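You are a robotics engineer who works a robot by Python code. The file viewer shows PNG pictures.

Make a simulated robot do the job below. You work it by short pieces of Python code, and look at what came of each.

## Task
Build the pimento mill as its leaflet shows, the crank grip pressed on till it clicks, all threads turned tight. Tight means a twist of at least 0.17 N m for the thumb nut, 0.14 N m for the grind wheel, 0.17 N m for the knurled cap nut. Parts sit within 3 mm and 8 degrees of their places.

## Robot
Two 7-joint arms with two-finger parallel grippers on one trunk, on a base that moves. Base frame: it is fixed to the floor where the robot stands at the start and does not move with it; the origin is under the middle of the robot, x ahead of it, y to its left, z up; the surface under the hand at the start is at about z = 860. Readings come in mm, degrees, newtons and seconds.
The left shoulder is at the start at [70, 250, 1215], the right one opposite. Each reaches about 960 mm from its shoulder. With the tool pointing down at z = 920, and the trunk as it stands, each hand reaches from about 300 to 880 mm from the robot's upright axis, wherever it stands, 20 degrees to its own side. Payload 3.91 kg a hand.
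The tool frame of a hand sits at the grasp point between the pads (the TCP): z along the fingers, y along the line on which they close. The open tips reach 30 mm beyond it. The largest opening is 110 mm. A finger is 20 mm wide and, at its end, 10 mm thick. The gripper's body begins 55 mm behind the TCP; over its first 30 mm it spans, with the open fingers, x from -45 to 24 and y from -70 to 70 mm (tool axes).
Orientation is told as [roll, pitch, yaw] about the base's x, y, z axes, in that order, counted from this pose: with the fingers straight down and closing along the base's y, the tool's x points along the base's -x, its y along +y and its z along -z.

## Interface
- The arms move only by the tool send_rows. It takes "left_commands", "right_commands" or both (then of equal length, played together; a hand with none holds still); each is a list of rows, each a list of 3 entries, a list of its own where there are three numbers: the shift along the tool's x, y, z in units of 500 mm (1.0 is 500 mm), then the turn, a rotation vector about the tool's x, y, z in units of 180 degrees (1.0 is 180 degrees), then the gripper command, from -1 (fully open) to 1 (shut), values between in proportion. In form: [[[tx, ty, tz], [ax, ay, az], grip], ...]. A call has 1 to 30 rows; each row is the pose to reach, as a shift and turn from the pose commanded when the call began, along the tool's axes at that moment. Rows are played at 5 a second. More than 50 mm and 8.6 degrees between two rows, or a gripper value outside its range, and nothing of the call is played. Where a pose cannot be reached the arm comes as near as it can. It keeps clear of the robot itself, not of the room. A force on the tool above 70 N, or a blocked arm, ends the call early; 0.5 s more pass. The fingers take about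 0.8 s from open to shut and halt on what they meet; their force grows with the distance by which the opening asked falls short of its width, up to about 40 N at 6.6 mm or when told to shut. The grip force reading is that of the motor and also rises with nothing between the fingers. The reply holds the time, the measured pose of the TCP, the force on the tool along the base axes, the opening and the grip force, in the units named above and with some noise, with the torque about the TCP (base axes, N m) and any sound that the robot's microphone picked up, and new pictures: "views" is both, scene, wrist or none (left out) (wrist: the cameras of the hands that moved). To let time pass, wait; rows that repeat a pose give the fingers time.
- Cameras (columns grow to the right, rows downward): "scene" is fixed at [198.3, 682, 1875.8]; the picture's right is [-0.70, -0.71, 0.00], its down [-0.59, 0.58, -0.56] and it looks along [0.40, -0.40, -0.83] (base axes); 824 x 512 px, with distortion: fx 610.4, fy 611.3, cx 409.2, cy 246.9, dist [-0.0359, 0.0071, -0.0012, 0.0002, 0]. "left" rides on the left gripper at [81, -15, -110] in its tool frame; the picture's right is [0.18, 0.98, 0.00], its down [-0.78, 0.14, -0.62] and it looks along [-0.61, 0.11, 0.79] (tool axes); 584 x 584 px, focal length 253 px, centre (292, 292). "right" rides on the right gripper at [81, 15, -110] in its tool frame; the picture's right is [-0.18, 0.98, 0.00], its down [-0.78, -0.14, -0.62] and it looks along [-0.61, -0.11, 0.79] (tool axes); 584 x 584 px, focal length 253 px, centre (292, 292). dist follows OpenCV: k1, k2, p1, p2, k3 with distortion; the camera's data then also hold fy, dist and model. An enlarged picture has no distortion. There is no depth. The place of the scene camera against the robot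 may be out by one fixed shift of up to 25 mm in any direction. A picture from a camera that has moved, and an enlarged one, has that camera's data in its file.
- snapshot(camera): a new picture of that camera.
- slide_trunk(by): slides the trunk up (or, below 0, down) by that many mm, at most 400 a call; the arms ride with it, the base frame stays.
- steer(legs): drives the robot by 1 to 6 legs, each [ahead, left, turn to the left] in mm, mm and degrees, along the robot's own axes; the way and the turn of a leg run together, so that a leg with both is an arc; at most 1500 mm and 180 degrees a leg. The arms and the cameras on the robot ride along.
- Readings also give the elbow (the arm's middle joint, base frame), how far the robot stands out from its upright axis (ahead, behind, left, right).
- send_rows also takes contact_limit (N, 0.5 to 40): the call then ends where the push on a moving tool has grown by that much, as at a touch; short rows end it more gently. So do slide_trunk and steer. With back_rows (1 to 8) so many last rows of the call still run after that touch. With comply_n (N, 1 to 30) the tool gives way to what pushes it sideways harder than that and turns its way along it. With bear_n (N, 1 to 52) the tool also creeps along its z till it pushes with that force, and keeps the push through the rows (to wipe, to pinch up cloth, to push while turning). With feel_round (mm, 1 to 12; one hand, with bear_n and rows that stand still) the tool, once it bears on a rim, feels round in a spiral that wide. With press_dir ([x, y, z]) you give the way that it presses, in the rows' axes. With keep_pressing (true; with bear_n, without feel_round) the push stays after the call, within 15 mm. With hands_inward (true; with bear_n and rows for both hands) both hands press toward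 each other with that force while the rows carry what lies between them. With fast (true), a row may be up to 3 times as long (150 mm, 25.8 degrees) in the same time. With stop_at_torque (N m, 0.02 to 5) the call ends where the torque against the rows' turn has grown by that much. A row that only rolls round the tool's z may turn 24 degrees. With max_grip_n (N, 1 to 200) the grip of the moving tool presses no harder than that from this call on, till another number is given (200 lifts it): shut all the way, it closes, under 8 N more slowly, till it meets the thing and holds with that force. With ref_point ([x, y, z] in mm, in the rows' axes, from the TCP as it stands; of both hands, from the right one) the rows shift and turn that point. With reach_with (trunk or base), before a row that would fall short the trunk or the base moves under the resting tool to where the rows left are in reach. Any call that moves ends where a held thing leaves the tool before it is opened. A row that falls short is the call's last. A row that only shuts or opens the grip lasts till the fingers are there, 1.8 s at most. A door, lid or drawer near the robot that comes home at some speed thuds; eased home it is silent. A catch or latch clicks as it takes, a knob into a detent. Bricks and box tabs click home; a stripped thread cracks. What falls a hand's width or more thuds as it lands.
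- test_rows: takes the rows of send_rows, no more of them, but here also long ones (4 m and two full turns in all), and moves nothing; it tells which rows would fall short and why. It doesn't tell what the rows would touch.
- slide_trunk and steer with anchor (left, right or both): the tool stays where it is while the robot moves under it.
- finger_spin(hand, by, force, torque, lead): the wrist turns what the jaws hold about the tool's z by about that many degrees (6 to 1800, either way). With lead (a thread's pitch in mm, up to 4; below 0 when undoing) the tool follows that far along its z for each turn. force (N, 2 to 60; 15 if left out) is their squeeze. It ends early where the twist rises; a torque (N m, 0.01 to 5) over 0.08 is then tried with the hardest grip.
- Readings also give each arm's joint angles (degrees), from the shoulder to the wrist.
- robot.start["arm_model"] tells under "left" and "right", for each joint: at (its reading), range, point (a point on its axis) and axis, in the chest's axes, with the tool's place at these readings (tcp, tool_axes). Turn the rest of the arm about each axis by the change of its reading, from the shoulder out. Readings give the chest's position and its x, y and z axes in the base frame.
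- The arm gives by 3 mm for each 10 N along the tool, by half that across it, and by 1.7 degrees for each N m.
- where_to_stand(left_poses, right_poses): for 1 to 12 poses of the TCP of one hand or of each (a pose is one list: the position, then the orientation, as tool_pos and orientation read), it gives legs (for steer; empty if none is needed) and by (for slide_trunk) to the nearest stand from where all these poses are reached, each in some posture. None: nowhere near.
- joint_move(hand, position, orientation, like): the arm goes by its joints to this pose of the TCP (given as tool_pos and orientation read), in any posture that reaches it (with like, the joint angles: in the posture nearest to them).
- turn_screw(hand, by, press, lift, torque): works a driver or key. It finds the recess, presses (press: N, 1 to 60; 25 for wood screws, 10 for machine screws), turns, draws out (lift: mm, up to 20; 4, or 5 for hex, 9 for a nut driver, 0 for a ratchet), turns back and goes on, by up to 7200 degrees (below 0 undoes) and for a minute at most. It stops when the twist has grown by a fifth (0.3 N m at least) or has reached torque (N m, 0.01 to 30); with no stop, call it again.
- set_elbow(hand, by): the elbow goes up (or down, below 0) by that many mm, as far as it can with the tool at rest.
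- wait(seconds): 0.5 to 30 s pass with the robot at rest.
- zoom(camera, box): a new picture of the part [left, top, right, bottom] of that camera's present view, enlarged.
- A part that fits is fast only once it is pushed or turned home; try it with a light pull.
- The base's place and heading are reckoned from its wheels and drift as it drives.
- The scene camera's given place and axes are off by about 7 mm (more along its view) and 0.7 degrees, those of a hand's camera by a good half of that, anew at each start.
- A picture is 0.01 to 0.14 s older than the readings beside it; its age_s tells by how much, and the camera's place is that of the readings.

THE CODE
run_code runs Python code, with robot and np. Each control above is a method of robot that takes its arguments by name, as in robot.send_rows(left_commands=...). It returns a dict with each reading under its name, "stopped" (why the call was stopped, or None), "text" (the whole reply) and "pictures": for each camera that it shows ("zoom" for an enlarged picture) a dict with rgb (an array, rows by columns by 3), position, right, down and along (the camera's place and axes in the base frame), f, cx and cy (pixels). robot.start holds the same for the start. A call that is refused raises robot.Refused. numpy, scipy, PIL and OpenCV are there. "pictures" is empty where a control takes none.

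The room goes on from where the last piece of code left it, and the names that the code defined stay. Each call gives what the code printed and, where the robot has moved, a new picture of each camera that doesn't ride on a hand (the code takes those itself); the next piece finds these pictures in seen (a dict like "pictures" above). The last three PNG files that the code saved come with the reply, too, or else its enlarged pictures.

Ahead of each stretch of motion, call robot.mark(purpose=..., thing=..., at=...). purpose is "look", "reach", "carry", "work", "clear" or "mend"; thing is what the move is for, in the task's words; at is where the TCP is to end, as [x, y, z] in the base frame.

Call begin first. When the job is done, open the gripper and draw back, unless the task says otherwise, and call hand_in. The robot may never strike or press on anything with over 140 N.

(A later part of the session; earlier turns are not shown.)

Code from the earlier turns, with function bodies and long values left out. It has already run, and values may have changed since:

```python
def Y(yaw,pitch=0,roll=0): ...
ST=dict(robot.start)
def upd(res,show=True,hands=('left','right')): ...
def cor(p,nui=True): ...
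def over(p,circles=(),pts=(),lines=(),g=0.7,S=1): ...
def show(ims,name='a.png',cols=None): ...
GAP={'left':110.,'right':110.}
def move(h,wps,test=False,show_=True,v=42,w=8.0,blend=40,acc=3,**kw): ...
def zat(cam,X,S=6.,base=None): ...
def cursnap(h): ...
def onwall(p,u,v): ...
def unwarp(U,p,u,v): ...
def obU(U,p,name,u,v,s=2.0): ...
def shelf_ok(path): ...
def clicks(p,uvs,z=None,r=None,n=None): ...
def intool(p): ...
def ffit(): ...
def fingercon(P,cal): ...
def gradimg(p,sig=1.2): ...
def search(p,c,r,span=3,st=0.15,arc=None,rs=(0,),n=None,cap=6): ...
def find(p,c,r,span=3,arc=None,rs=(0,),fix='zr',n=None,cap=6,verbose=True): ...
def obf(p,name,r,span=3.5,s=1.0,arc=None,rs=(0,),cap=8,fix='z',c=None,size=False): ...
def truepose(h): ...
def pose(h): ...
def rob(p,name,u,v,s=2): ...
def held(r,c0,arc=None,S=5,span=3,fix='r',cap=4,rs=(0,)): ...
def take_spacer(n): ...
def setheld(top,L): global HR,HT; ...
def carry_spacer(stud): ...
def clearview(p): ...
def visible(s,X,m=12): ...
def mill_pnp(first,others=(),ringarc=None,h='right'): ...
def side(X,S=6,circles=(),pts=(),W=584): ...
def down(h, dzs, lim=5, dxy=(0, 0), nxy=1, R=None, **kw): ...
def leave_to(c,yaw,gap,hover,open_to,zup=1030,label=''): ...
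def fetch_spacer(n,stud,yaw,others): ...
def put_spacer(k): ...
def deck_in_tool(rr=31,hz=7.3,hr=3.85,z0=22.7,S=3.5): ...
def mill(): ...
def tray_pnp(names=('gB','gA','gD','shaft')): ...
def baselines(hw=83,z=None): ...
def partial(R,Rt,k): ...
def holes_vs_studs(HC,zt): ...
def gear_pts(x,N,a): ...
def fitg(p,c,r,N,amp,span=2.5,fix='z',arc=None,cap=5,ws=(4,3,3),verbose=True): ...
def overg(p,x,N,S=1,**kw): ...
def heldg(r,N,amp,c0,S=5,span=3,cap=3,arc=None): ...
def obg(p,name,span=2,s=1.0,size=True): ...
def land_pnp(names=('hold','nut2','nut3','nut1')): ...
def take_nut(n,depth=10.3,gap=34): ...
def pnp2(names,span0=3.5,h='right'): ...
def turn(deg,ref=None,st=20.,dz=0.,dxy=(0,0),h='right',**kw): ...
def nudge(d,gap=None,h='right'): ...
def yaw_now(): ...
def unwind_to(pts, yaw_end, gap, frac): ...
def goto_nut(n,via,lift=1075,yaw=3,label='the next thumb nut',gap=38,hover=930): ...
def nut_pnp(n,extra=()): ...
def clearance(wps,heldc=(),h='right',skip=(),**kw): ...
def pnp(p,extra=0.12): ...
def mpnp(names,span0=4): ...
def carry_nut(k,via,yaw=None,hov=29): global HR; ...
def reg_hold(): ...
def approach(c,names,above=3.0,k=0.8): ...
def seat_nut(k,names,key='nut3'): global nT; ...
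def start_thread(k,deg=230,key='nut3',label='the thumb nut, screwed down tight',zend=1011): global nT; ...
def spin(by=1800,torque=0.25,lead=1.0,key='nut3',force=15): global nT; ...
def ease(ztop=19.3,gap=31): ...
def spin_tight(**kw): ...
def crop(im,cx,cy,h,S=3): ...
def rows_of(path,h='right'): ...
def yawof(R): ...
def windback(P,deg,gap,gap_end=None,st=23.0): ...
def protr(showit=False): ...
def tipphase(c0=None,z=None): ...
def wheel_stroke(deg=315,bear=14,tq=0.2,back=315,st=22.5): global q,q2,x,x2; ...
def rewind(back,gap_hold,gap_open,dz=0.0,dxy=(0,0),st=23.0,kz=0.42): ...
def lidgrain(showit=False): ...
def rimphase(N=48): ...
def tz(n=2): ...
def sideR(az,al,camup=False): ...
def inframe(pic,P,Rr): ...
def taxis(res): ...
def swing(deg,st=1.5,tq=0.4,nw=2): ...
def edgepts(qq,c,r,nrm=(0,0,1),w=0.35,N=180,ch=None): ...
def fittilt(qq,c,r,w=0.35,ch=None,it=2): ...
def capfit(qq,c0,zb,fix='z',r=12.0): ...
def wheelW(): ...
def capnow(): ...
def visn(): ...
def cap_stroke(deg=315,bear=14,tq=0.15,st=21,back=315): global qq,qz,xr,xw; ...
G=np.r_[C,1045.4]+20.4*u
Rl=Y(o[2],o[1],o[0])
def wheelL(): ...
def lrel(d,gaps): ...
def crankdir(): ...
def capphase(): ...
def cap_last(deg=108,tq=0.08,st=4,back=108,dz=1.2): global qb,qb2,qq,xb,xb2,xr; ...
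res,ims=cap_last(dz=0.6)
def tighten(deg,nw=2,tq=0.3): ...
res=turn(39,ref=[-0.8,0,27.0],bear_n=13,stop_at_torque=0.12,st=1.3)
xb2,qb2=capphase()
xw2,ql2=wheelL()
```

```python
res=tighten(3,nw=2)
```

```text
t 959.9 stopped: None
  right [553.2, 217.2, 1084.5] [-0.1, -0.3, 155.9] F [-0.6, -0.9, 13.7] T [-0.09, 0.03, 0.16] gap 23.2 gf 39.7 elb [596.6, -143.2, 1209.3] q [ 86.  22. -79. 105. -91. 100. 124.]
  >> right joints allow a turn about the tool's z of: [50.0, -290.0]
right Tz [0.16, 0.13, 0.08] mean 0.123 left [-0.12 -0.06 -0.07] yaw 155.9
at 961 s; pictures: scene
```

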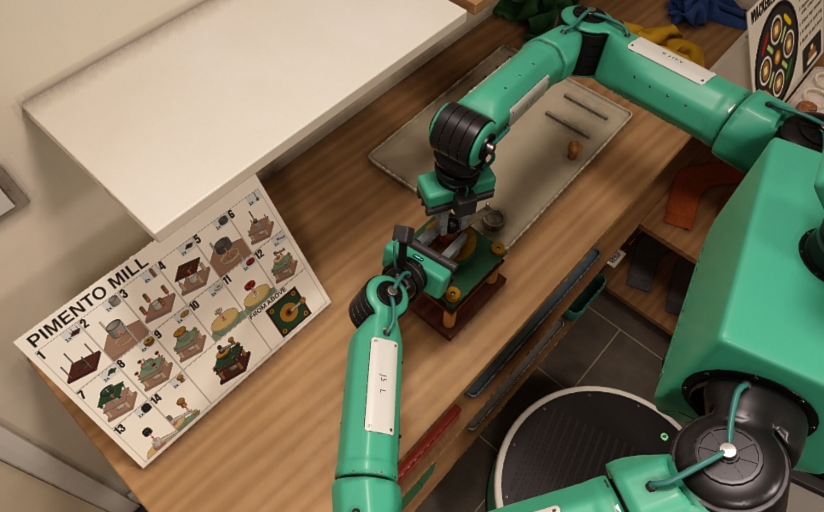

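```python
def crankaz(g=-97):
    mpnp(visn()); t,R=truepose('right')
    c=np.array([554.4,218.2]); P=np.r_[c+80.3*np.array([np.cos(np.radians(g)),np.sin(np.radians(g))]),1063.0]
    z=cor(zat('right',P,S=6)); xp=find(z,P,1.53,span=6,fix='z')
    a=np.degrees(np.arctan2(xp[1]-c[1],xp[0]-c[0])); print('pin',np.round(xp,2),'az %.2f'%a,'rad %.2f'%np.hypot(*(xp[:2]-c)))
    return a,over(z,[xp])
a0,imA=crankaz()
r_=robot.wait(seconds=0.5); print('base',r_['right_ft_torque'])
res=turn(26,ref=[-0.8,0,27.0],bear_n=13,stop_at_torque=0.22,st=1.3)
print(res['left_ft_torque'],res['left_ft_force'],taxis(res))
a1,imB=crankaz(a0)
xb2,qb2=capphase(); xw2,ql2=wheelL()
show([imA,imB,overg(qb2,xb2,12,g=0.6)])
```

```text
gear score 0.99 [618.94 159.03 992.4   12.13] amp 0.30 peak at -5.8 n 239 med 0.02
pnp shift [ 0.91  0.89 -0.02] [ 0.   -0.    0.01] res mm [-0.01 -0.  ]
gear score 1.00 [613.37 283.51 992.4   12.12] amp 0.30 peak at 3.3 n 239 med 0.02
pnp shift [0.87 0.93 0.57] [ 0.01 -0.    0.2 ] res mm [ 0.   -0.01 -0.01  0.02]
score 0.70 circle [ 544.34  138.33 1063.      1.5 ] n 89 inl 72 med 0.3
pin [ 544.34  138.33 1063.      1.5 ] az -97.18 rad 80.50
base [-0.09, 0.05, 0.05]
t 968.4 stopped: None
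  right [553.7, 217.7, 1084.6] [-0.3, -0.3, 130.5] F [0.9, -0.8, 11.0] T [0.01, -0.01, 0.26] gap 23.2 gf 39.1 elb [594.9, -144.5, 1208.7] q [ 86.  22. -79. 106. -92. 100. 150.]
  >> right joints allow a turn about the tool's z of: [20.0, -320.0]
[0.07, -0.02, -0.2] [0.3, 1.1, 0.3] -0.2100754545386783
gear score 1.00 [618.46 159.71 992.4   12.08] amp 0.30 peak at -5.6 n 239 med 0.02
pnp shift [1.37 0.22 0.06] [ 0.   -0.01 -0.01] res mm [-0.01 -0.  ]
gear score 0.97 [496.89 153.26 992.4   12.06] amp 0.31 peak at -1.8 n 239 med 0.02
pnp shift [1.23 0.1  1.36] [0.   0.   0.06] res mm [-0.03 -0.01  0.03  0.02]
score 0.65 circle [ 542.17  138.23 1063.      1.51] n 89 inl 70 med 0.43
pin [ 542.17  138.23 1063.      1.51] az -98.70 rad 80.90
gear score 0.94 [-1.03 -0.41 33.69 12.35] amp 0.22 peak at 1.6 n 82 med 0.58
gear score 0.55 [ 554.3   218.29 1038.63   17.25] amp 0.68 peak at -6.0 n 126 med 0.53
at 968 s; pictures: scene, a.png
```

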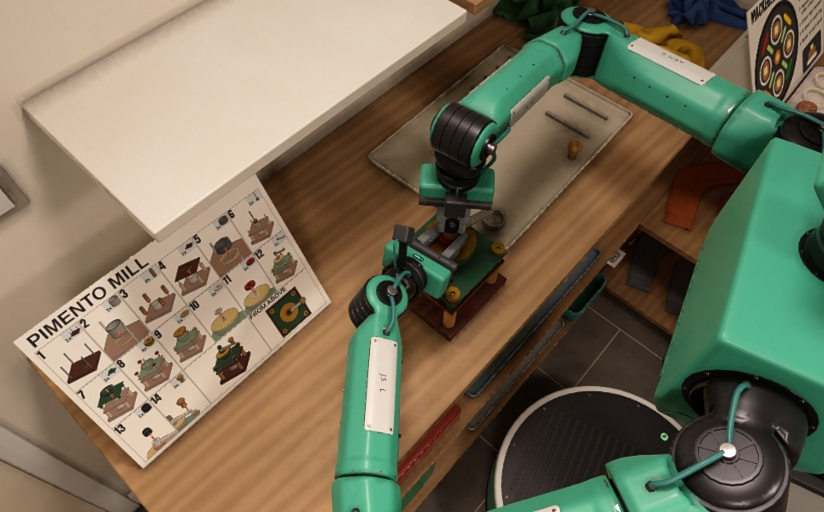

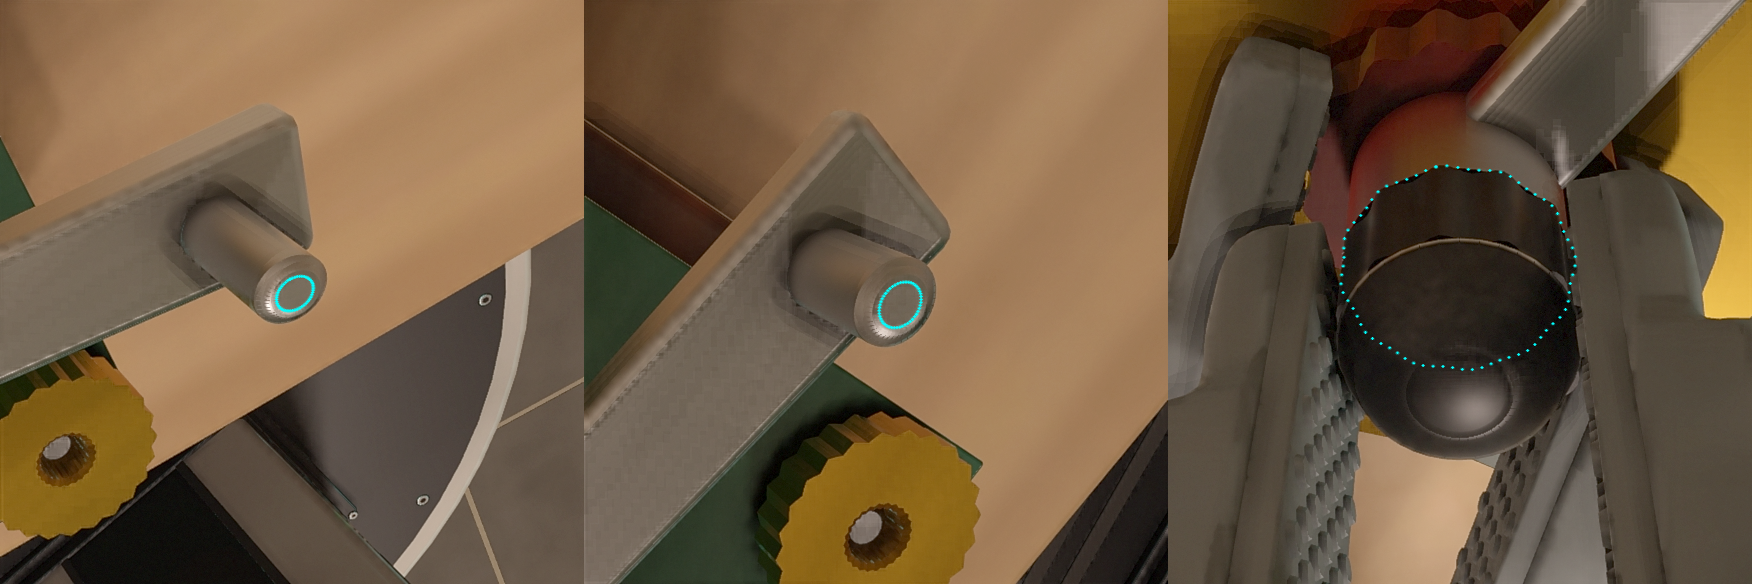

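```python
mpnp(visn()); t,R=truepose('right'); xr,qq=capnow(); cc=t+R@(xr[:3]+[0.4,0,0]); print('cap',cc)
p0,R0=pose('right'); Fz=11.0; off=np.array([0,0,0.42*Fz]); P0=p0+[0,0,0.33*Fz]; Ru=Y(yawof(R0),0,0)
Pt=np.array([554.4*0.5+cc[0]*0.5,218.2*0.5+cc[1]*0.5,1112.5])+off
path=[(P0,R0,16),(P0,R0,32),((p0+off)*0.6+Pt*0.4,Ru,32),(Pt,Ru,32),(Pt,Ru,0)]
robot.mark(purpose='work',thing='the cap nut, pressed so that the shaft cannot turn with the grind wheel',at=[554.4,218.2,1108.0])
res=robot.send_rows(right_commands=rows_of(path)); GAP['right']=0; upd(res)
mpnp(visn()); t,R=truepose('right'); print('fingertips',t+R@np.array([0,0,30.]))
zq=zat('right',np.array([554.4,218.2,1066.]),S=6)
xcap=fitg(cor(zq),np.array([554.4,218.2,1056.4]),11.94,12,0.48,span=2,fix='z',arc=[(-62,62)])
xring=find(cor(zq),np.array([554.4,218.2,1069.8]),12,span=2,fix='z',arc=[(-75,75)])
show([zat('left',np.array([554.4,218.2,1070.]),S=5),overg(cor(zq),xcap,12,g=0.6),over(cor(zq),[xring],g=0.6)])
```

```text
gear score 1.00 [618.46 159.71 992.4   12.08] amp 0.30 peak at -5.6 n 239 med 0.03
pnp shift [1.37 0.22 0.06] [ 0.   -0.01 -0.01] res mm [-0.01 -0.  ]
gear score 0.97 [496.89 153.26 992.4   12.06] amp 0.30 peak at -1.7 n 239 med 0.02
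pnp shift [1.23 0.1  1.35] [0.   0.   0.06] res mm [-0.03 -0.01  0.03  0.02]
score 0.97 circle [-1.51 -0.33 19.97 12.  ] n 37 inl 34 med 0.12
cap [ 553.7   219.55 1066.94]
t 970.3 stopped: None
  left [550.4, 238.3, 1042.9] [0.5, 74.6, 101.3] F [-0.3, 0.2, -0.3] T [0.03, 0.0, -0.02] gap 33.7 gf 39.1 elb [242.4, 672.3, 1107.6] q [ 66.  42. -80. 108. -45.  35. -69.]
  right [553.9, 216.5, 1109.0] [0.4, -0.1, 130.0] F [-0.4, 0.1, -0.1] T [0.0, 0.01, -0.03] gap 0.1 gf 28.8 elb [597.7, -150.0, 1239.8] q [ 90.  22. -80. 105. -87. 100. 150.]
  >> right joints allow a turn about the tool's z of: [20.0, -320.0]
gear score 1.00 [618.21 160.76 992.4   12.11] amp 0.30 peak at -5.7 n 239 med 0.05
pnp shift [ 1.6  -0.79  0.04] [-0.   -0.01 -0.05] res mm [-0.01 -0.01]
gear score 0.99 [496.63 153.4  992.4   12.09] amp 0.30 peak at -1.8 n 239 med 0.04
pnp shift [ 1.53 -0.91  1.04] [-0.  -0.   0.1] res mm [-0.03 -0.01  0.03  0.02]
fingertips [ 555.08  217.29 1081.25]
gear score 0.92 [ 555.25  218.22 1056.4    12.07] amp 0.22 peak at 9.5 n 82 med 0.53
score 0.98 circle [ 555.    218.66 1069.8    11.93] n 37 inl 34 med 0.3
at 970 s; pictures: scene, a.png
```

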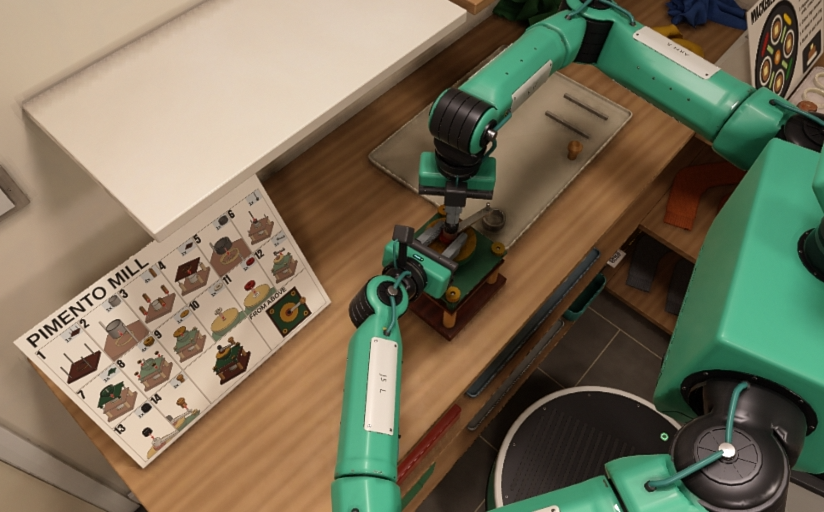

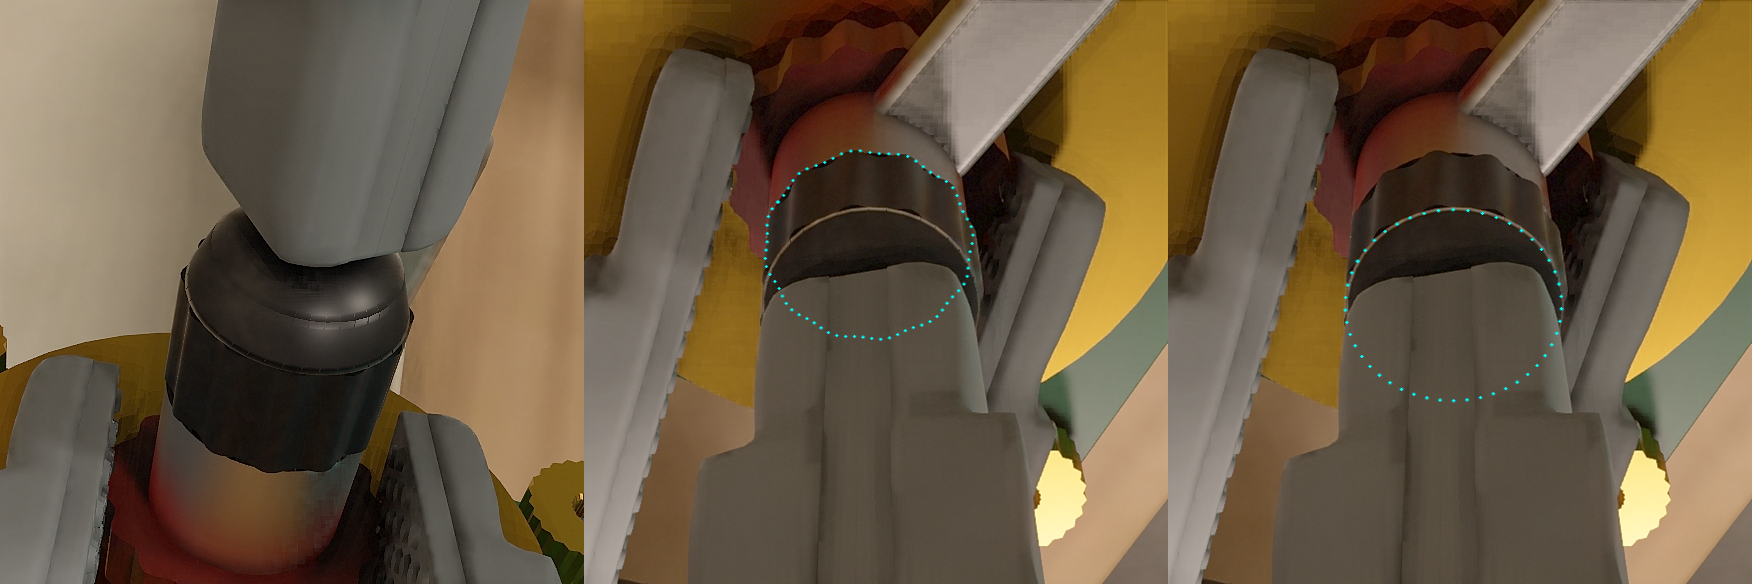

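```python
res=down('right',[(7,1.0)],lim=4,dxy=(-0.2,1.0),nxy=1)
res=robot.send_rows(right_commands=[[[0,0,0],[0,0,0],1.0]]*6,bear_n=50,keep_pressing=True); upd(res)
def capW():
    t,R=truepose('right')
    zq=zat('right',np.array([554.6,218.4,1064.]),S=6); qz=cor(zq)
    xc_=fitg(qz,np.array([554.8,218.4,1056.4]),12.0,12,0.3,span=2.5,fix='z',arc=[(-62,62)])
    return xc_,qz
xc0,qc0=capW()
xw,ql=wheelL()
REF=Rl.T@(xw[:3]-[0,0,4]-G); AX=Rl.T@np.array([0,0,-1.0])
def taxis(res):
    o=res['left_orientation']; Rr=Y(o[2],o[1],o[0]); r_=-Rr@REF; F=np.array(res['left_ft_force'])
    return res['left_ft_torque'][2]+(r_[0]*F[1]-r_[1]*F[0])/1000
print('before',taxis(res))
robot.mark(purpose='work',thing='the red grind wheel, turned tight against the pressed shaft',at=[556.0,238.5,1045.0])
res=swing(8,st=1.3,tq=0.6,nw=0)
xc1,qc1=capW(); xw,ql=wheelL()
show([overg(qc0,xc0,12,g=0.6),overg(qc1,xc1,12,g=0.6),overg(ql,xw,16)])
```

```text
t 972.2 stopped: stopped in row 7 (right hand): the force on the tool changed by as much as was asked; the commanded pose now lies on the row's line, as far along as the tool got
  right [553.6, 219.3, 1104.9] [0.4, -0.1, 130.0] F [-0.2, 0.7, -0.1] T [-0.01, -0.04, 0.04] gap 0.1 gf 28.7 elb [596.8, -146.1, 1236.3] q [ 90.  22. -80. 105. -87.  99. 150.]
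  >> right joints allow a turn about the tool's z of: [20.0, -320.0]
  >> stopped in row 7 (right hand): the force on the tool changed by as much as was asked; the commanded pose now lies on the row's line, as far along as the tool got
t 973.5 stopped: None
  left [550.2, 238.4, 1042.8] [0.3, 74.7, 101.4] F [3.8, 0.4, -0.4] T [-0.03, 0.07, 0.02] gap 33.7 gf 39.7 elb [247.0, 669.2, 1108.2] q [ 65.  42. -80. 107. -45.  35. -70.]
  right [553.1, 219.1, 1104.7] [-0.3, -0.2, 130.0] F [-0.8, -2.2, 50.4] T [-0.2, 0.0, 0.05] gap 0.1 gf 29.2 elb [595.9, -144.9, 1235.0] q [ 90.  22. -80. 104. -88.  99. 150.]
  >> right joints allow a turn about the tool's z of: [20.0, -320.0]
gear score 0.95 [ 554.21  219.1  1056.4    12.05] amp 0.22 peak at 9.2 n 82 med 0.51
gear score 0.56 [ 554.34  218.29 1038.61   17.25] amp 0.65 peak at -5.8 n 126 med 0.43
before -0.056243048452168806
t 974.6 stopped: stopped in row 3 (left hand): the torque grew by the amount asked; the commanded pose is now the measured one
  left [550.5, 238.5, 1042.8] [0.3, 74.7, 100.2] F [-0.5, 1.7, 0.0] T [0.04, 0.06, 0.01] gap 33.7 gf 39.8 elb [247.0, 667.8, 1110.1] q [ 65.  42. -79. 106. -44.  37. -70.]
  right [553.5, 220.0, 1105.8] [-0.5, 0.0, 129.6] F [0.6, -2.2, 48.3] T [-0.16, -0.03, -0.11] gap 0.1 gf 29.4 elb [595.9, -144.9, 1235.0] q [ 90.  22. -80. 105. -88.  99. 151.]
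  >> left joints allow a turn about the tool's z of: [120.0, -320.0]
  >> stopped in row 3 (left hand): the torque grew by the amount asked; the commanded pose is now the measured one
twist about shaft [0.01] right Tz [-0.11]
gear score 0.94 [ 553.93  217.89 1056.4    12.02] amp 0.22 peak at 8.5 n 82 med 0.52
gear score 0.56 [ 554.31  218.45 1038.82   17.25] amp 0.66 peak at -5.8 n 125 med 0.48
at 975 s; pictures: scene, a.png
```

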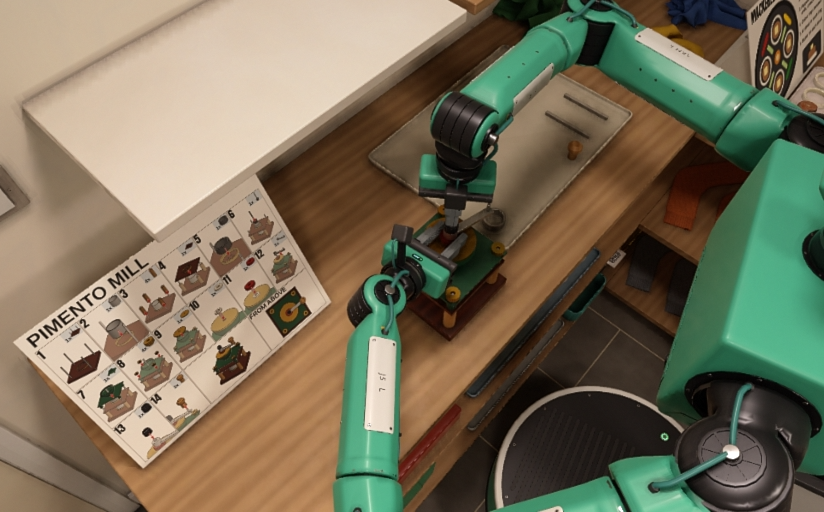

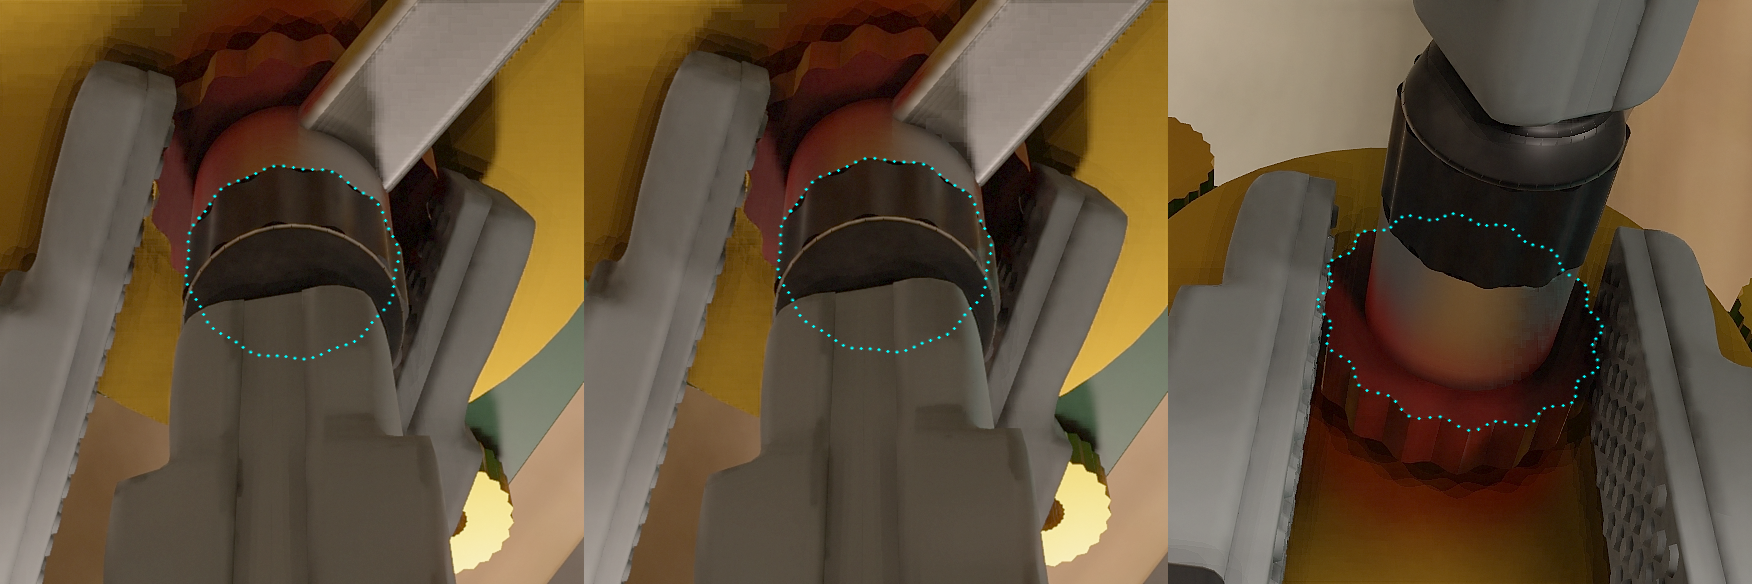

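```python
res=swing(5,st=1.0,tq=0.9,nw=0)
xc2,qc2=capW(); xw,ql=wheelL()
show([overg(qc2,xc2,12,g=0.6),overg(ql,xw,16)])
```

```text
t 977.3 stopped: None
  left [550.8, 237.8, 1043.2] [0.8, 74.9, 96.5] F [-4.1, -2.7, 2.2] T [0.1, 0.08, 0.46] gap 33.7 gf 39.6 elb [253.4, 664.3, 1101.8] q [ 64.  40. -78. 103. -42.  43. -73.]
  right [553.4, 220.2, 1105.8] [-0.6, 0.0, 129.1] F [1.0, 1.4, 50.1] T [-0.12, -0.02, -0.31] gap 0.1 gf 29.1 elb [595.9, -144.9, 1235.0] q [ 90.  22. -80. 104. -88.  99. 151.]
  >> left joints allow a turn about the tool's z of: [110.0, -310.0]
twist about shaft [0.55] right Tz [-0.31]
gear score 0.96 [ 553.92  217.6  1056.4    12.27] amp 0.21 peak at 5.0 n 82 med 0.56
gear score 0.58 [ 554.32  218.23 1038.56   17.25] amp 0.66 peak at -5.7 n 126 med 0.43
at 977 s; pictures: scene, a.png
```

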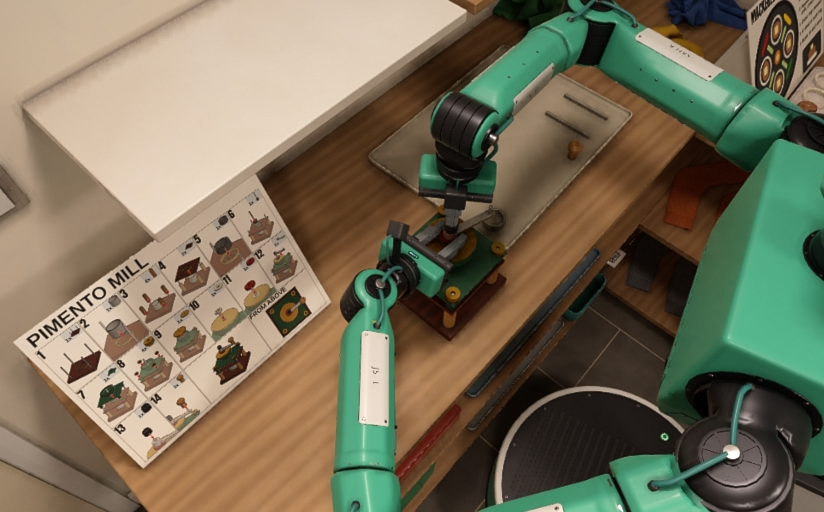

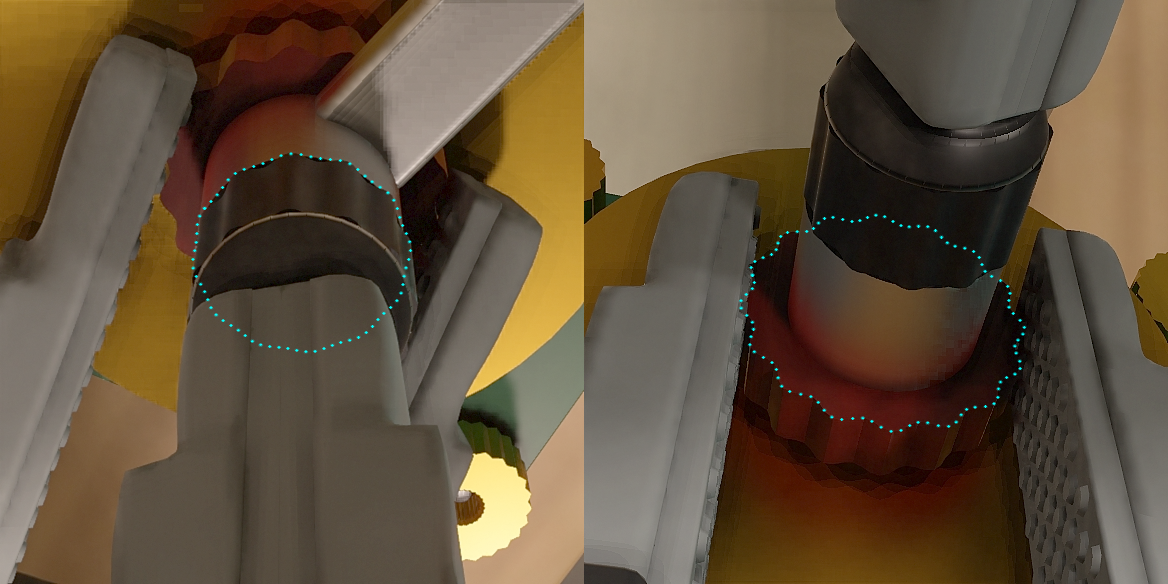

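```python
p0,R0=pose('right'); y0=yawof(R0)
robot.mark(purpose='reach',thing='the crank, to set it square as the leaflet shows',at=[518.0,144.0,1081.0])
rows=[[[0,0,-d/500],[0,0,0],1.0] for d in (7,14,22,30,36)]
res=robot.send_rows(right_commands=rows); upd(res)
mpnp(visn()); t,R=truepose('right'); print(t)
xc3,qc3=capW(); xw,ql=wheelL()
a2,imA=crankaz(-104)
show([overg(qc3,xc3,12,g=0.6),imA,cursnap('right')])
```

```text
t 979.2 stopped: None
  left [553.6, 237.0, 1044.1] [1.7, 74.9, 96.4] F [-5.2, -2.9, 4.0] T [-0.06, 0.15, -0.06] gap 33.7 gf 39.2 elb [254.9, 661.4, 1101.0] q [ 65.  40. -78. 103. -42.  44. -74.]
  right [552.3, 218.5, 1120.1] [0.3, -0.1, 129.7] F [0.0, 0.5, 0.3] T [-0.02, 0.03, 0.05] gap 0.1 gf 29.2 elb [595.0, -144.7, 1257.5] q [ 93.  22. -82. 104. -85.  98. 150.]
  >> right joints allow a turn about the tool's z of: [20.0, -320.0]
gear score 1.00 [619.24 159.88 992.4   12.18] amp 0.31 peak at -5.7 n 239 med 0.03
pnp shift [0.61 0.05 0.02] [ 0.   -0.   -0.01] res mm [-0. -0.]
gear score 0.99 [495.95 153.33 992.4   12.17] amp 0.30 peak at -1.8 n 239 med 0.03
pnp shift [ 0.64  0.   -0.09] [-0.   -0.    0.12] res mm [-0.    0.   -0.   -0.01]
[ 554.29  219.5  1122.56]
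gear score 0.96 [ 555.9   218.99 1056.4    12.21] amp 0.22 peak at 4.1 n 82 med 0.53
gear score 0.63 [ 554.29  218.34 1038.7    17.25] amp 0.67 peak at -5.8 n 126 med 0.42
gear score 1.00 [619.24 159.88 992.4   12.18] amp 0.31 peak at -5.7 n 239 med 0.02
pnp shift [0.61 0.05 0.02] [ 0.   -0.   -0.01] res mm [-0. -0.]
gear score 0.99 [495.95 153.33 992.4   12.16] amp 0.30 peak at -1.8 n 239 med 0.02
pnp shift [ 0.64  0.   -0.09] [-0.   -0.    0.12] res mm [-0.    0.   -0.   -0.01]
score 0.84 circle [ 535.76  140.56 1063.      1.52] n 89 inl 74 med 0.27
pin [ 535.76  140.56 1063.      1.52] az -103.50 rad 79.85
at 979 s; pictures: scene, a.png
```

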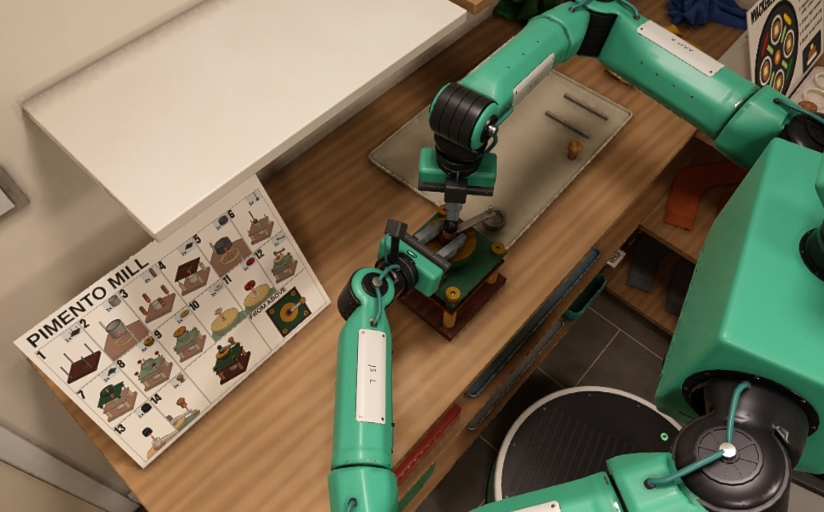

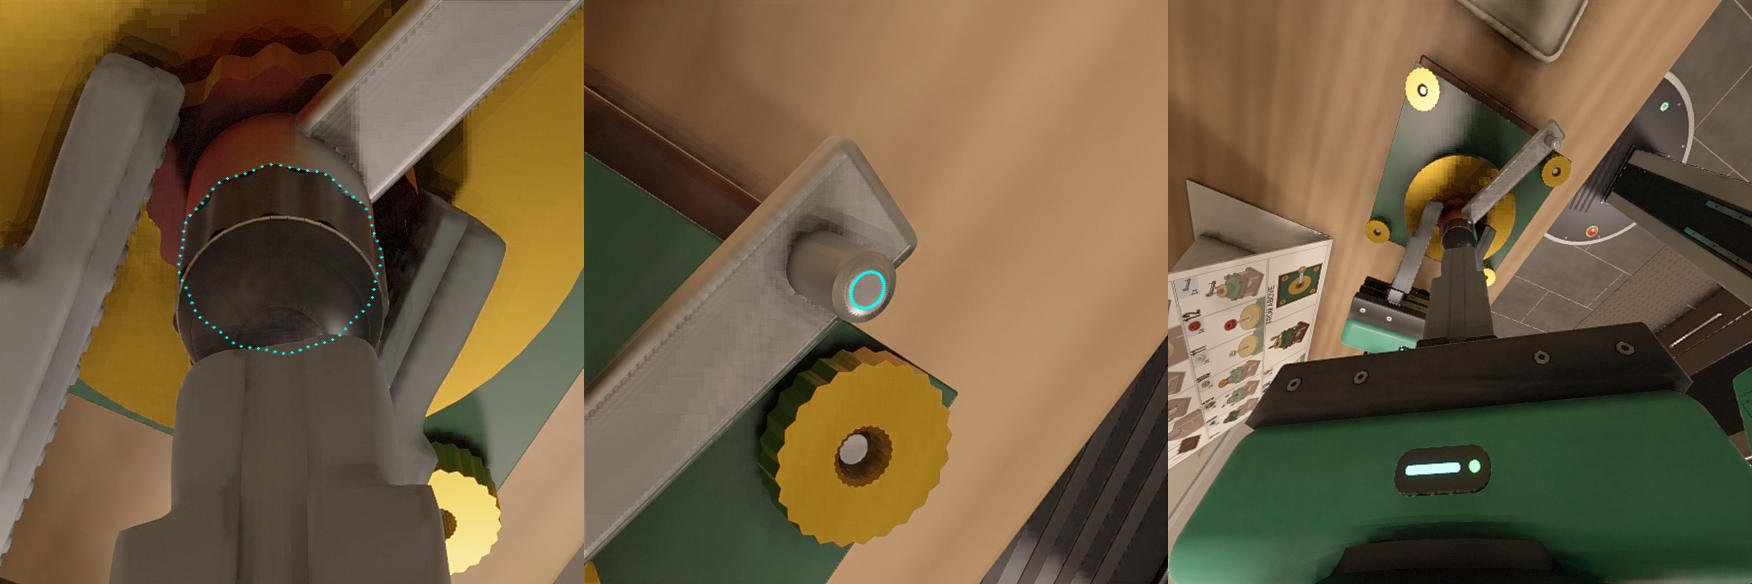

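```python
o=ST['left_orientation']; Rl=Y(o[2],o[1],o[0])
res=lrel([-0.8,-0.45,0.6],[26])
Cc=np.array([555.0,218.3]); 
def onarc(a,r=80.3): return Cc+r*np.array([np.cos(np.radians(a)),np.sin(np.radians(a))])
pin=np.array([535.76,140.56]); tg=np.array([np.cos(np.radians(-10)),np.sin(np.radians(-10))])
A=pin-19*tg
t,R=pose('right')
wps=[(np.r_[A*0.8+t[:2]*0.2,1120.0],Y(165,0,0),0),(np.r_[A,1105.0],Y(174,0,0),0),(np.r_[A,1082.0],Y(174,0,0),0)]
res=move('right',wps,v=22,acc=5,blend=8)
upd(res)
mpnp(['nFR','nFL']); t,R=truepose('right'); print(t)
P=np.r_[pin,1063.0]; z=cor(zat('right',P,S=6)); xp=find(z,P,1.53,span=4,fix='z'); print(xp,R.T@(xp[:3]-t))
show([over(z,[xp]),cursnap('right'),cursnap('left')])
```

```text
t 979.8 stopped: None
  left [553.5, 237.0, 1044.1] [1.5, 75.0, 96.3] F [-2.6, -1.3, 0.7] T [-0.08, 0.07, -0.08] gap 33.7 gf 39.7 elb [253.5, 664.0, 1102.5] q [ 65.  40. -78. 103. -42.  43. -74.]
  right [554.3, 218.8, 1119.0] [0.3, -0.1, 129.7] F [0.6, -1.1, -0.2] T [0.0, -0.02, -0.02] gap 0.1 gf 29.0 elb [595.0, -144.7, 1257.5] q [ 93.  22. -82. 104. -85.  98. 150.]
  >> left joints allow a turn about the tool's z of: [110.0, -310.0]
t 982.5 stopped: None
  right [517.8, 143.8, 1078.3] [0.0, 0.0, 173.8] F [-0.3, 0.1, -0.2] T [0.0, -0.04, -0.01] gap 0.1 gf 29.3 elb [586.3, -215.1, 1224.1] q [ 88.  32. -82. 120. -88.  97. 111.]
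  >> right joints allow a turn about the tool's z of: [60.0, -280.0]
t 982.5 stopped: None
  left [553.5, 236.9, 1044.1] [1.6, 74.9, 96.3] F [-3.2, -1.8, 2.1] T [-0.05, 0.07, -0.08] gap 33.7 gf 39.4 elb [253.5, 664.0, 1102.5] q [ 65.  40. -78. 103. -42.  43. -74.]
  right [517.8, 143.8, 1078.3] [0.0, 0.0, 173.8] F [-0.3, 0.1, -0.2] T [0.0, -0.04, -0.01] gap 0.1 gf 29.3 elb [586.3, -215.1, 1224.1] q [ 88.  32. -82. 120. -88.  97. 111.]
  >> right joints allow a turn about the tool's z of: [60.0, -280.0]
gear score 0.99 [618.98 159.67 992.4   12.12] amp 0.30 peak at -5.7 n 239 med 0.04
pnp shift [0.84 0.26 0.05] [ 0.   -0.   -0.03] res mm [-0. -0.]
gear score 0.99 [613.31 283.45 992.4   12.11] amp 0.30 peak at 3.4 n 239 med 0.03
pnp shift [0.87 0.06 0.68] [ 0.01 -0.    0.13] res mm [ 0.01 -0.01 -0.01  0.02]
[ 517.78  143.98 1080.42]
score 0.73 circle [ 536.19  140.46 1063.      1.57] n 88 inl 71 med 0.33
[ 536.19  140.46 1063.      1.57] [18.65  1.54 17.46]
at 982 s; pictures: scene, a.png
```

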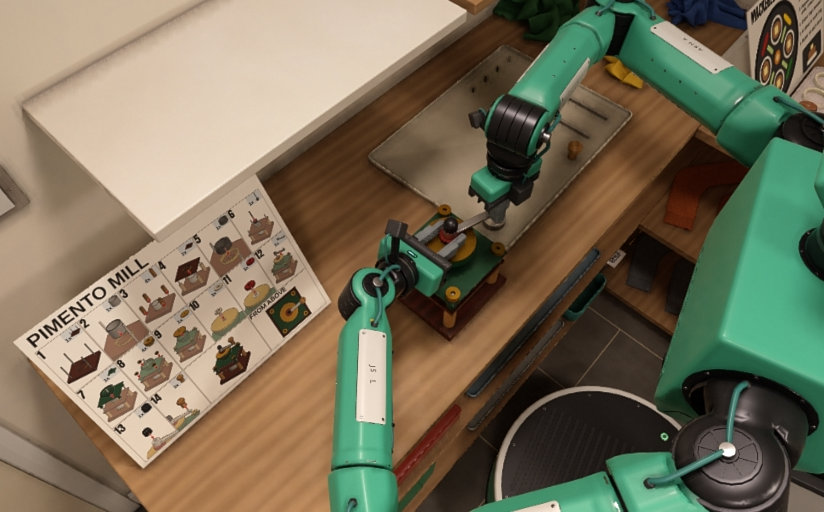

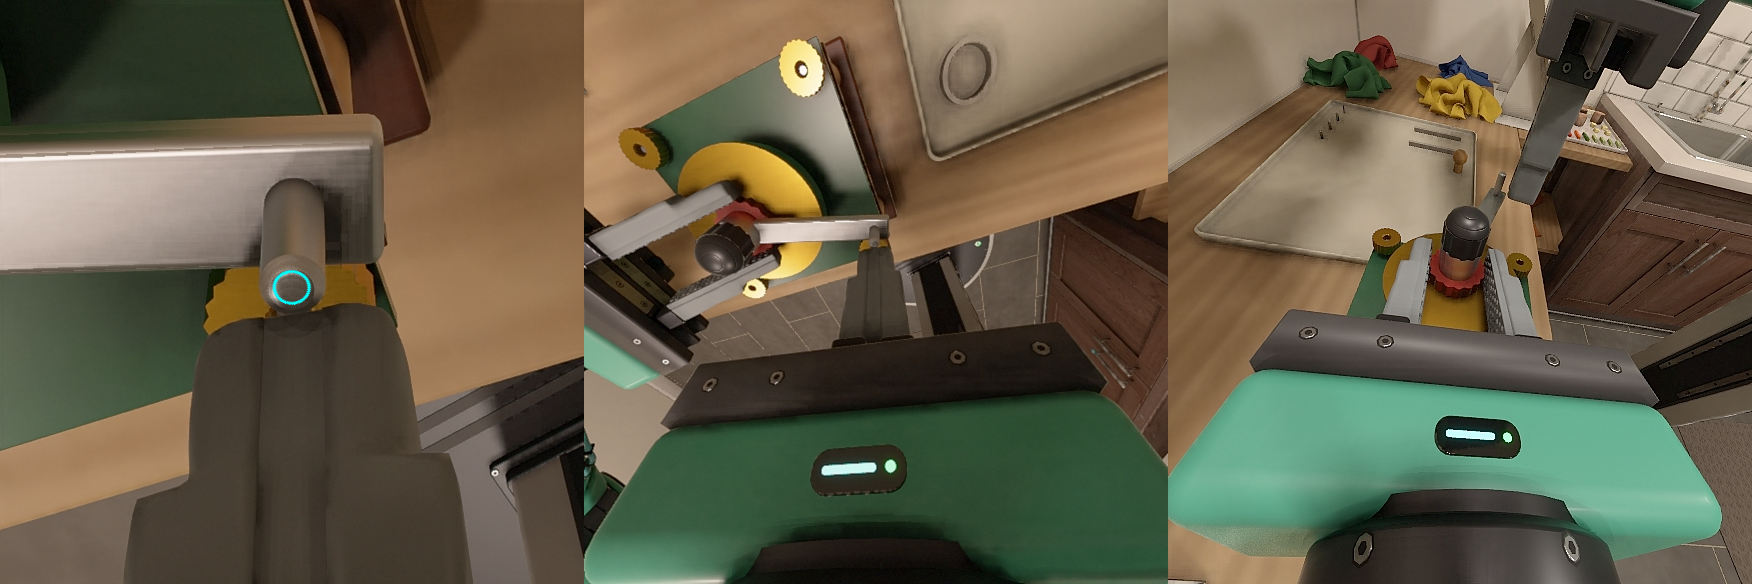

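```python
robot.mark(purpose='work',thing='the crank, turned square as the leaflet shows',at=[546.5,140.0,1081.0])
ds=[2,4]+list(np.linspace(5.2,29,21))
rows=[[[float(d)/500,float(0.04*d)/500,0],[0,0,0],1.0] for d in ds]
res=robot.send_rows(right_commands=rows,contact_limit=1.5); upd(res)
mpnp(['nFR','nFL']); t,R=truepose('right'); print(t)
P=t+R@np.array([14,0,0.]); P[2]=1063.0; z=cor(zat('right',P,S=6)); xp=find(z,P,1.53,span=5,fix='z'); print(xp,R.T@(xp[:3]-t), np.degrees(np.arctan2(xp[1]-Cc[1],xp[0]-Cc[0])))
xw,ql=wheelL()
show([over(z,[xp]),cursnap('right'),overg(ql,xw,16)])
```

```text
t 984.0 stopped: stopped in row 5 (right hand): the force on the tool changed by as much as was asked; the commanded pose now lies on the row's line, as far along as the tool got
  left [553.6, 236.7, 1044.2] [1.7, 74.7, 96.8] F [-2.9, -1.3, 0.4] T [0.08, 0.0, 0.02] gap 33.7 gf 39.2 elb [253.6, 662.6, 1101.3] q [ 65.  40. -78. 103. -42.  43. -73.]
  right [522.6, 143.2, 1078.1] [0.2, 0.1, 173.6] F [-0.4, 0.2, -0.2] T [0.01, -0.01, 0.03] gap 0.1 gf 29.0 elb [583.7, -222.7, 1224.0] q [ 88.  32. -82. 119. -88.  97. 110.]
  >> right joints allow a turn about the tool's z of: [60.0, -280.0]
  >> stopped in row 5 (right hand): the force on the tool changed by as much as was asked; the commanded pose now lies on the row's line, as far along as the tool got
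gear score 1.00 [617.14 158.34 992.4   12.11] amp 0.30 peak at -5.7 n 239 med 0.03
pnp shift [2.61 1.55 0.17] [ 0.01 -0.01 -0.08] res mm [-0.01 -0.01]
gear score 1.00 [613.52 283.44 992.4   12.11] amp 0.30 peak at 3.3 n 239 med 0.03
pnp shift [2.72 1.32 0.84] [ 0.01 -0.01  0.18] res mm [ 0.   -0.02 -0.01  0.02]
[ 523.84  143.07 1080.98]
score 0.63 circle [ 538.81  142.51 1063.      1.5 ] n 70 inl 51 med 0.81
[ 538.81  142.51 1063.      1.5 ] [14.93 -1.04 17.99] -102.05863196870882
gear score 0.99 [ 552.09  218.01 1038.68   17.25] amp 0.65 peak at 10.3 n 126 med 0.05
at 984 s; pictures: scene, a.png
```

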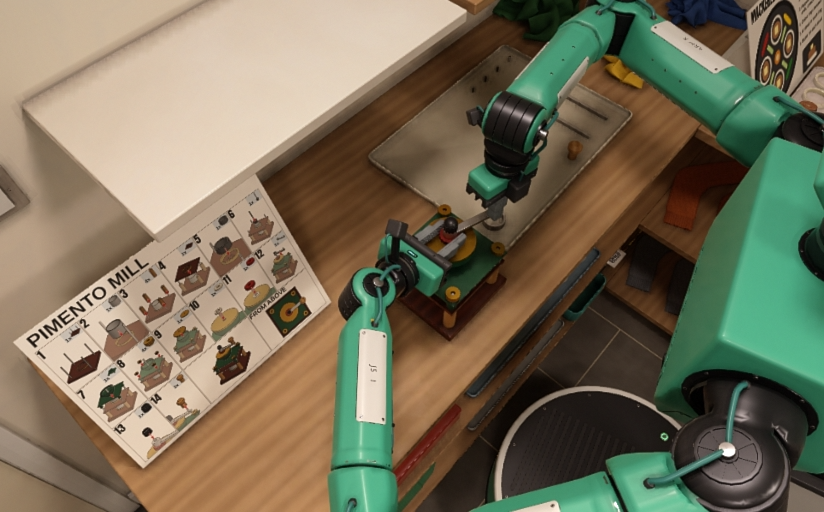

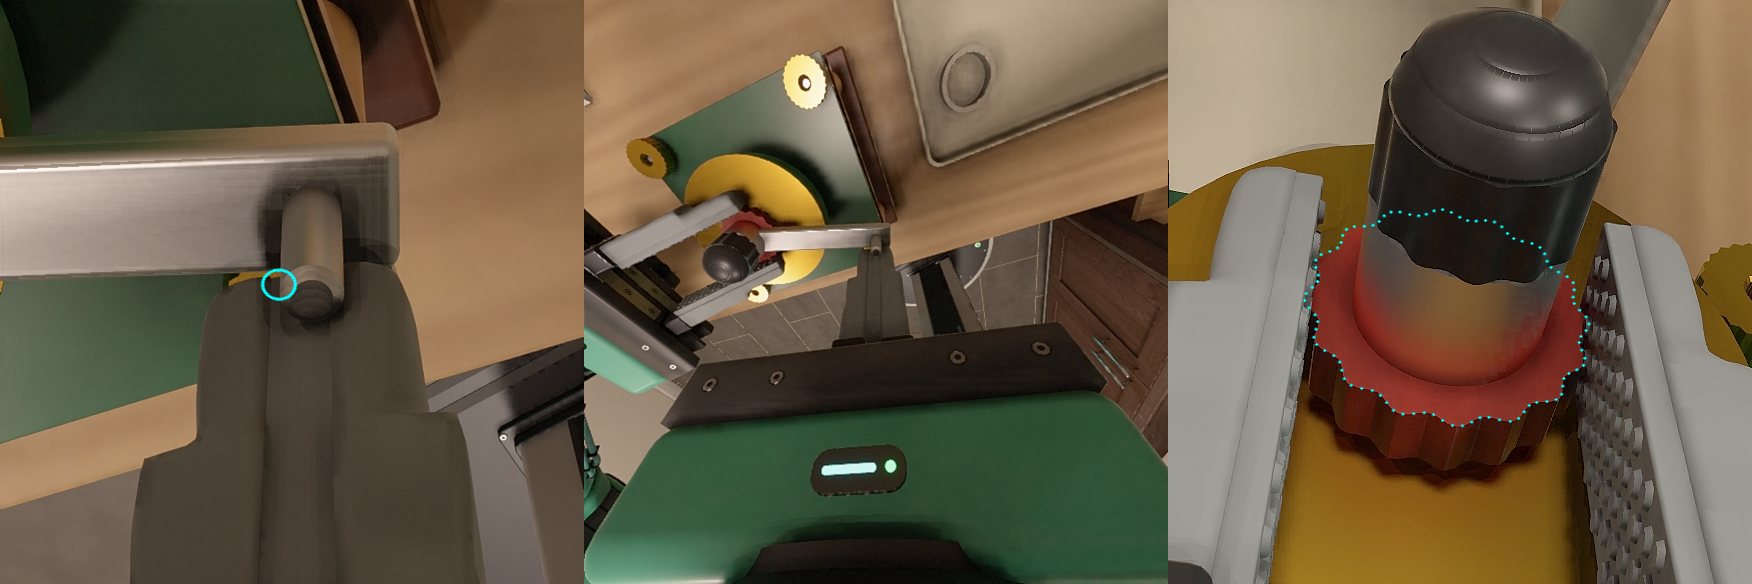

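```python
def capL():
    zl=zat('left',np.array([555,218,1058.]),S=6); ql_=inframe(zl,G,Y(102.8,75.0,1.6))
    return fitg(ql_,np.array([554.3,218.2,1056.5]),12.0,12,0.4,span=3,fix='z',arc=[(-70,70)]),ql_
xa_,qa_=capL()
rows=[[[float(d)/500,0,0],[0,0,0],1.0] for d in np.linspace(0.6,7.2,12)]
res=robot.send_rows(right_commands=rows,contact_limit=4.5); upd(res)
xb_,qb_=capL()
mpnp(['nFR','nFL']); t,R=truepose('right'); print(t)
P=t+R@np.array([13.3,1.5,0.]); P[2]=1063.0; z=cor(zat('right',P,S=6))
show([overg(qa_,xa_,12,g=0.6),overg(qb_,xb_,12,g=0.6),over(z,pts=[P])])
```

```text
gear score 0.96 [ 554.38  218.45 1056.5    11.87] amp 0.49 peak at 11.4 n 93 med 0.05
t 986.0 stopped: stopped in row 7 (right hand): the force on the tool changed by as much as was asked; the commanded pose now lies on the row's line, as far along as the tool got
  left [554.2, 238.7, 1042.3] [2.3, 74.8, 97.8] F [-0.5, -1.0, 0.0] T [0.04, -0.01, 0.05] gap 33.7 gf 39.4 elb [255.0, 664.3, 1102.7] q [ 65.  40. -78. 104. -42.  42. -73.]
  right [523.3, 143.0, 1078.5] [0.2, 0.1, 173.6] F [-1.2, -0.9, 0.7] T [0.01, 0.02, 0.05] gap 0.1 gf 29.0 elb [584.8, -219.9, 1222.8] q [ 88.  32. -81. 119. -88.  97. 110.]
  >> right joints allow a turn about the tool's z of: [60.0, -280.0]
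  >> stopped in row 7 (right hand): the force on the tool changed by as much as was asked; the commanded pose now lies on the row's line, as far along as the tool got
gear score 0.95 [ 554.37  218.47 1056.5    11.85] amp 0.49 peak at 11.6 n 93 med 0.04
gear score 1.00 [619.12 160.37 992.4   12.16] amp 0.31 peak at -5.7 n 239 med 0.01
pnp shift [ 0.7  -0.42 -0.01] [-0.   -0.   -0.04] res mm [ 0. -0.]
gear score 0.98 [613.35 283.98 992.4   12.16] amp 0.30 peak at 3.4 n 239 med 0.03
pnp shift [ 0.84 -0.45 -0.11] [-0.   -0.    0.15] res mm [-0.   -0.01  0.    0.  ]
[ 525.19  142.83 1080.98]
at 986 s; pictures: scene, a.png
```

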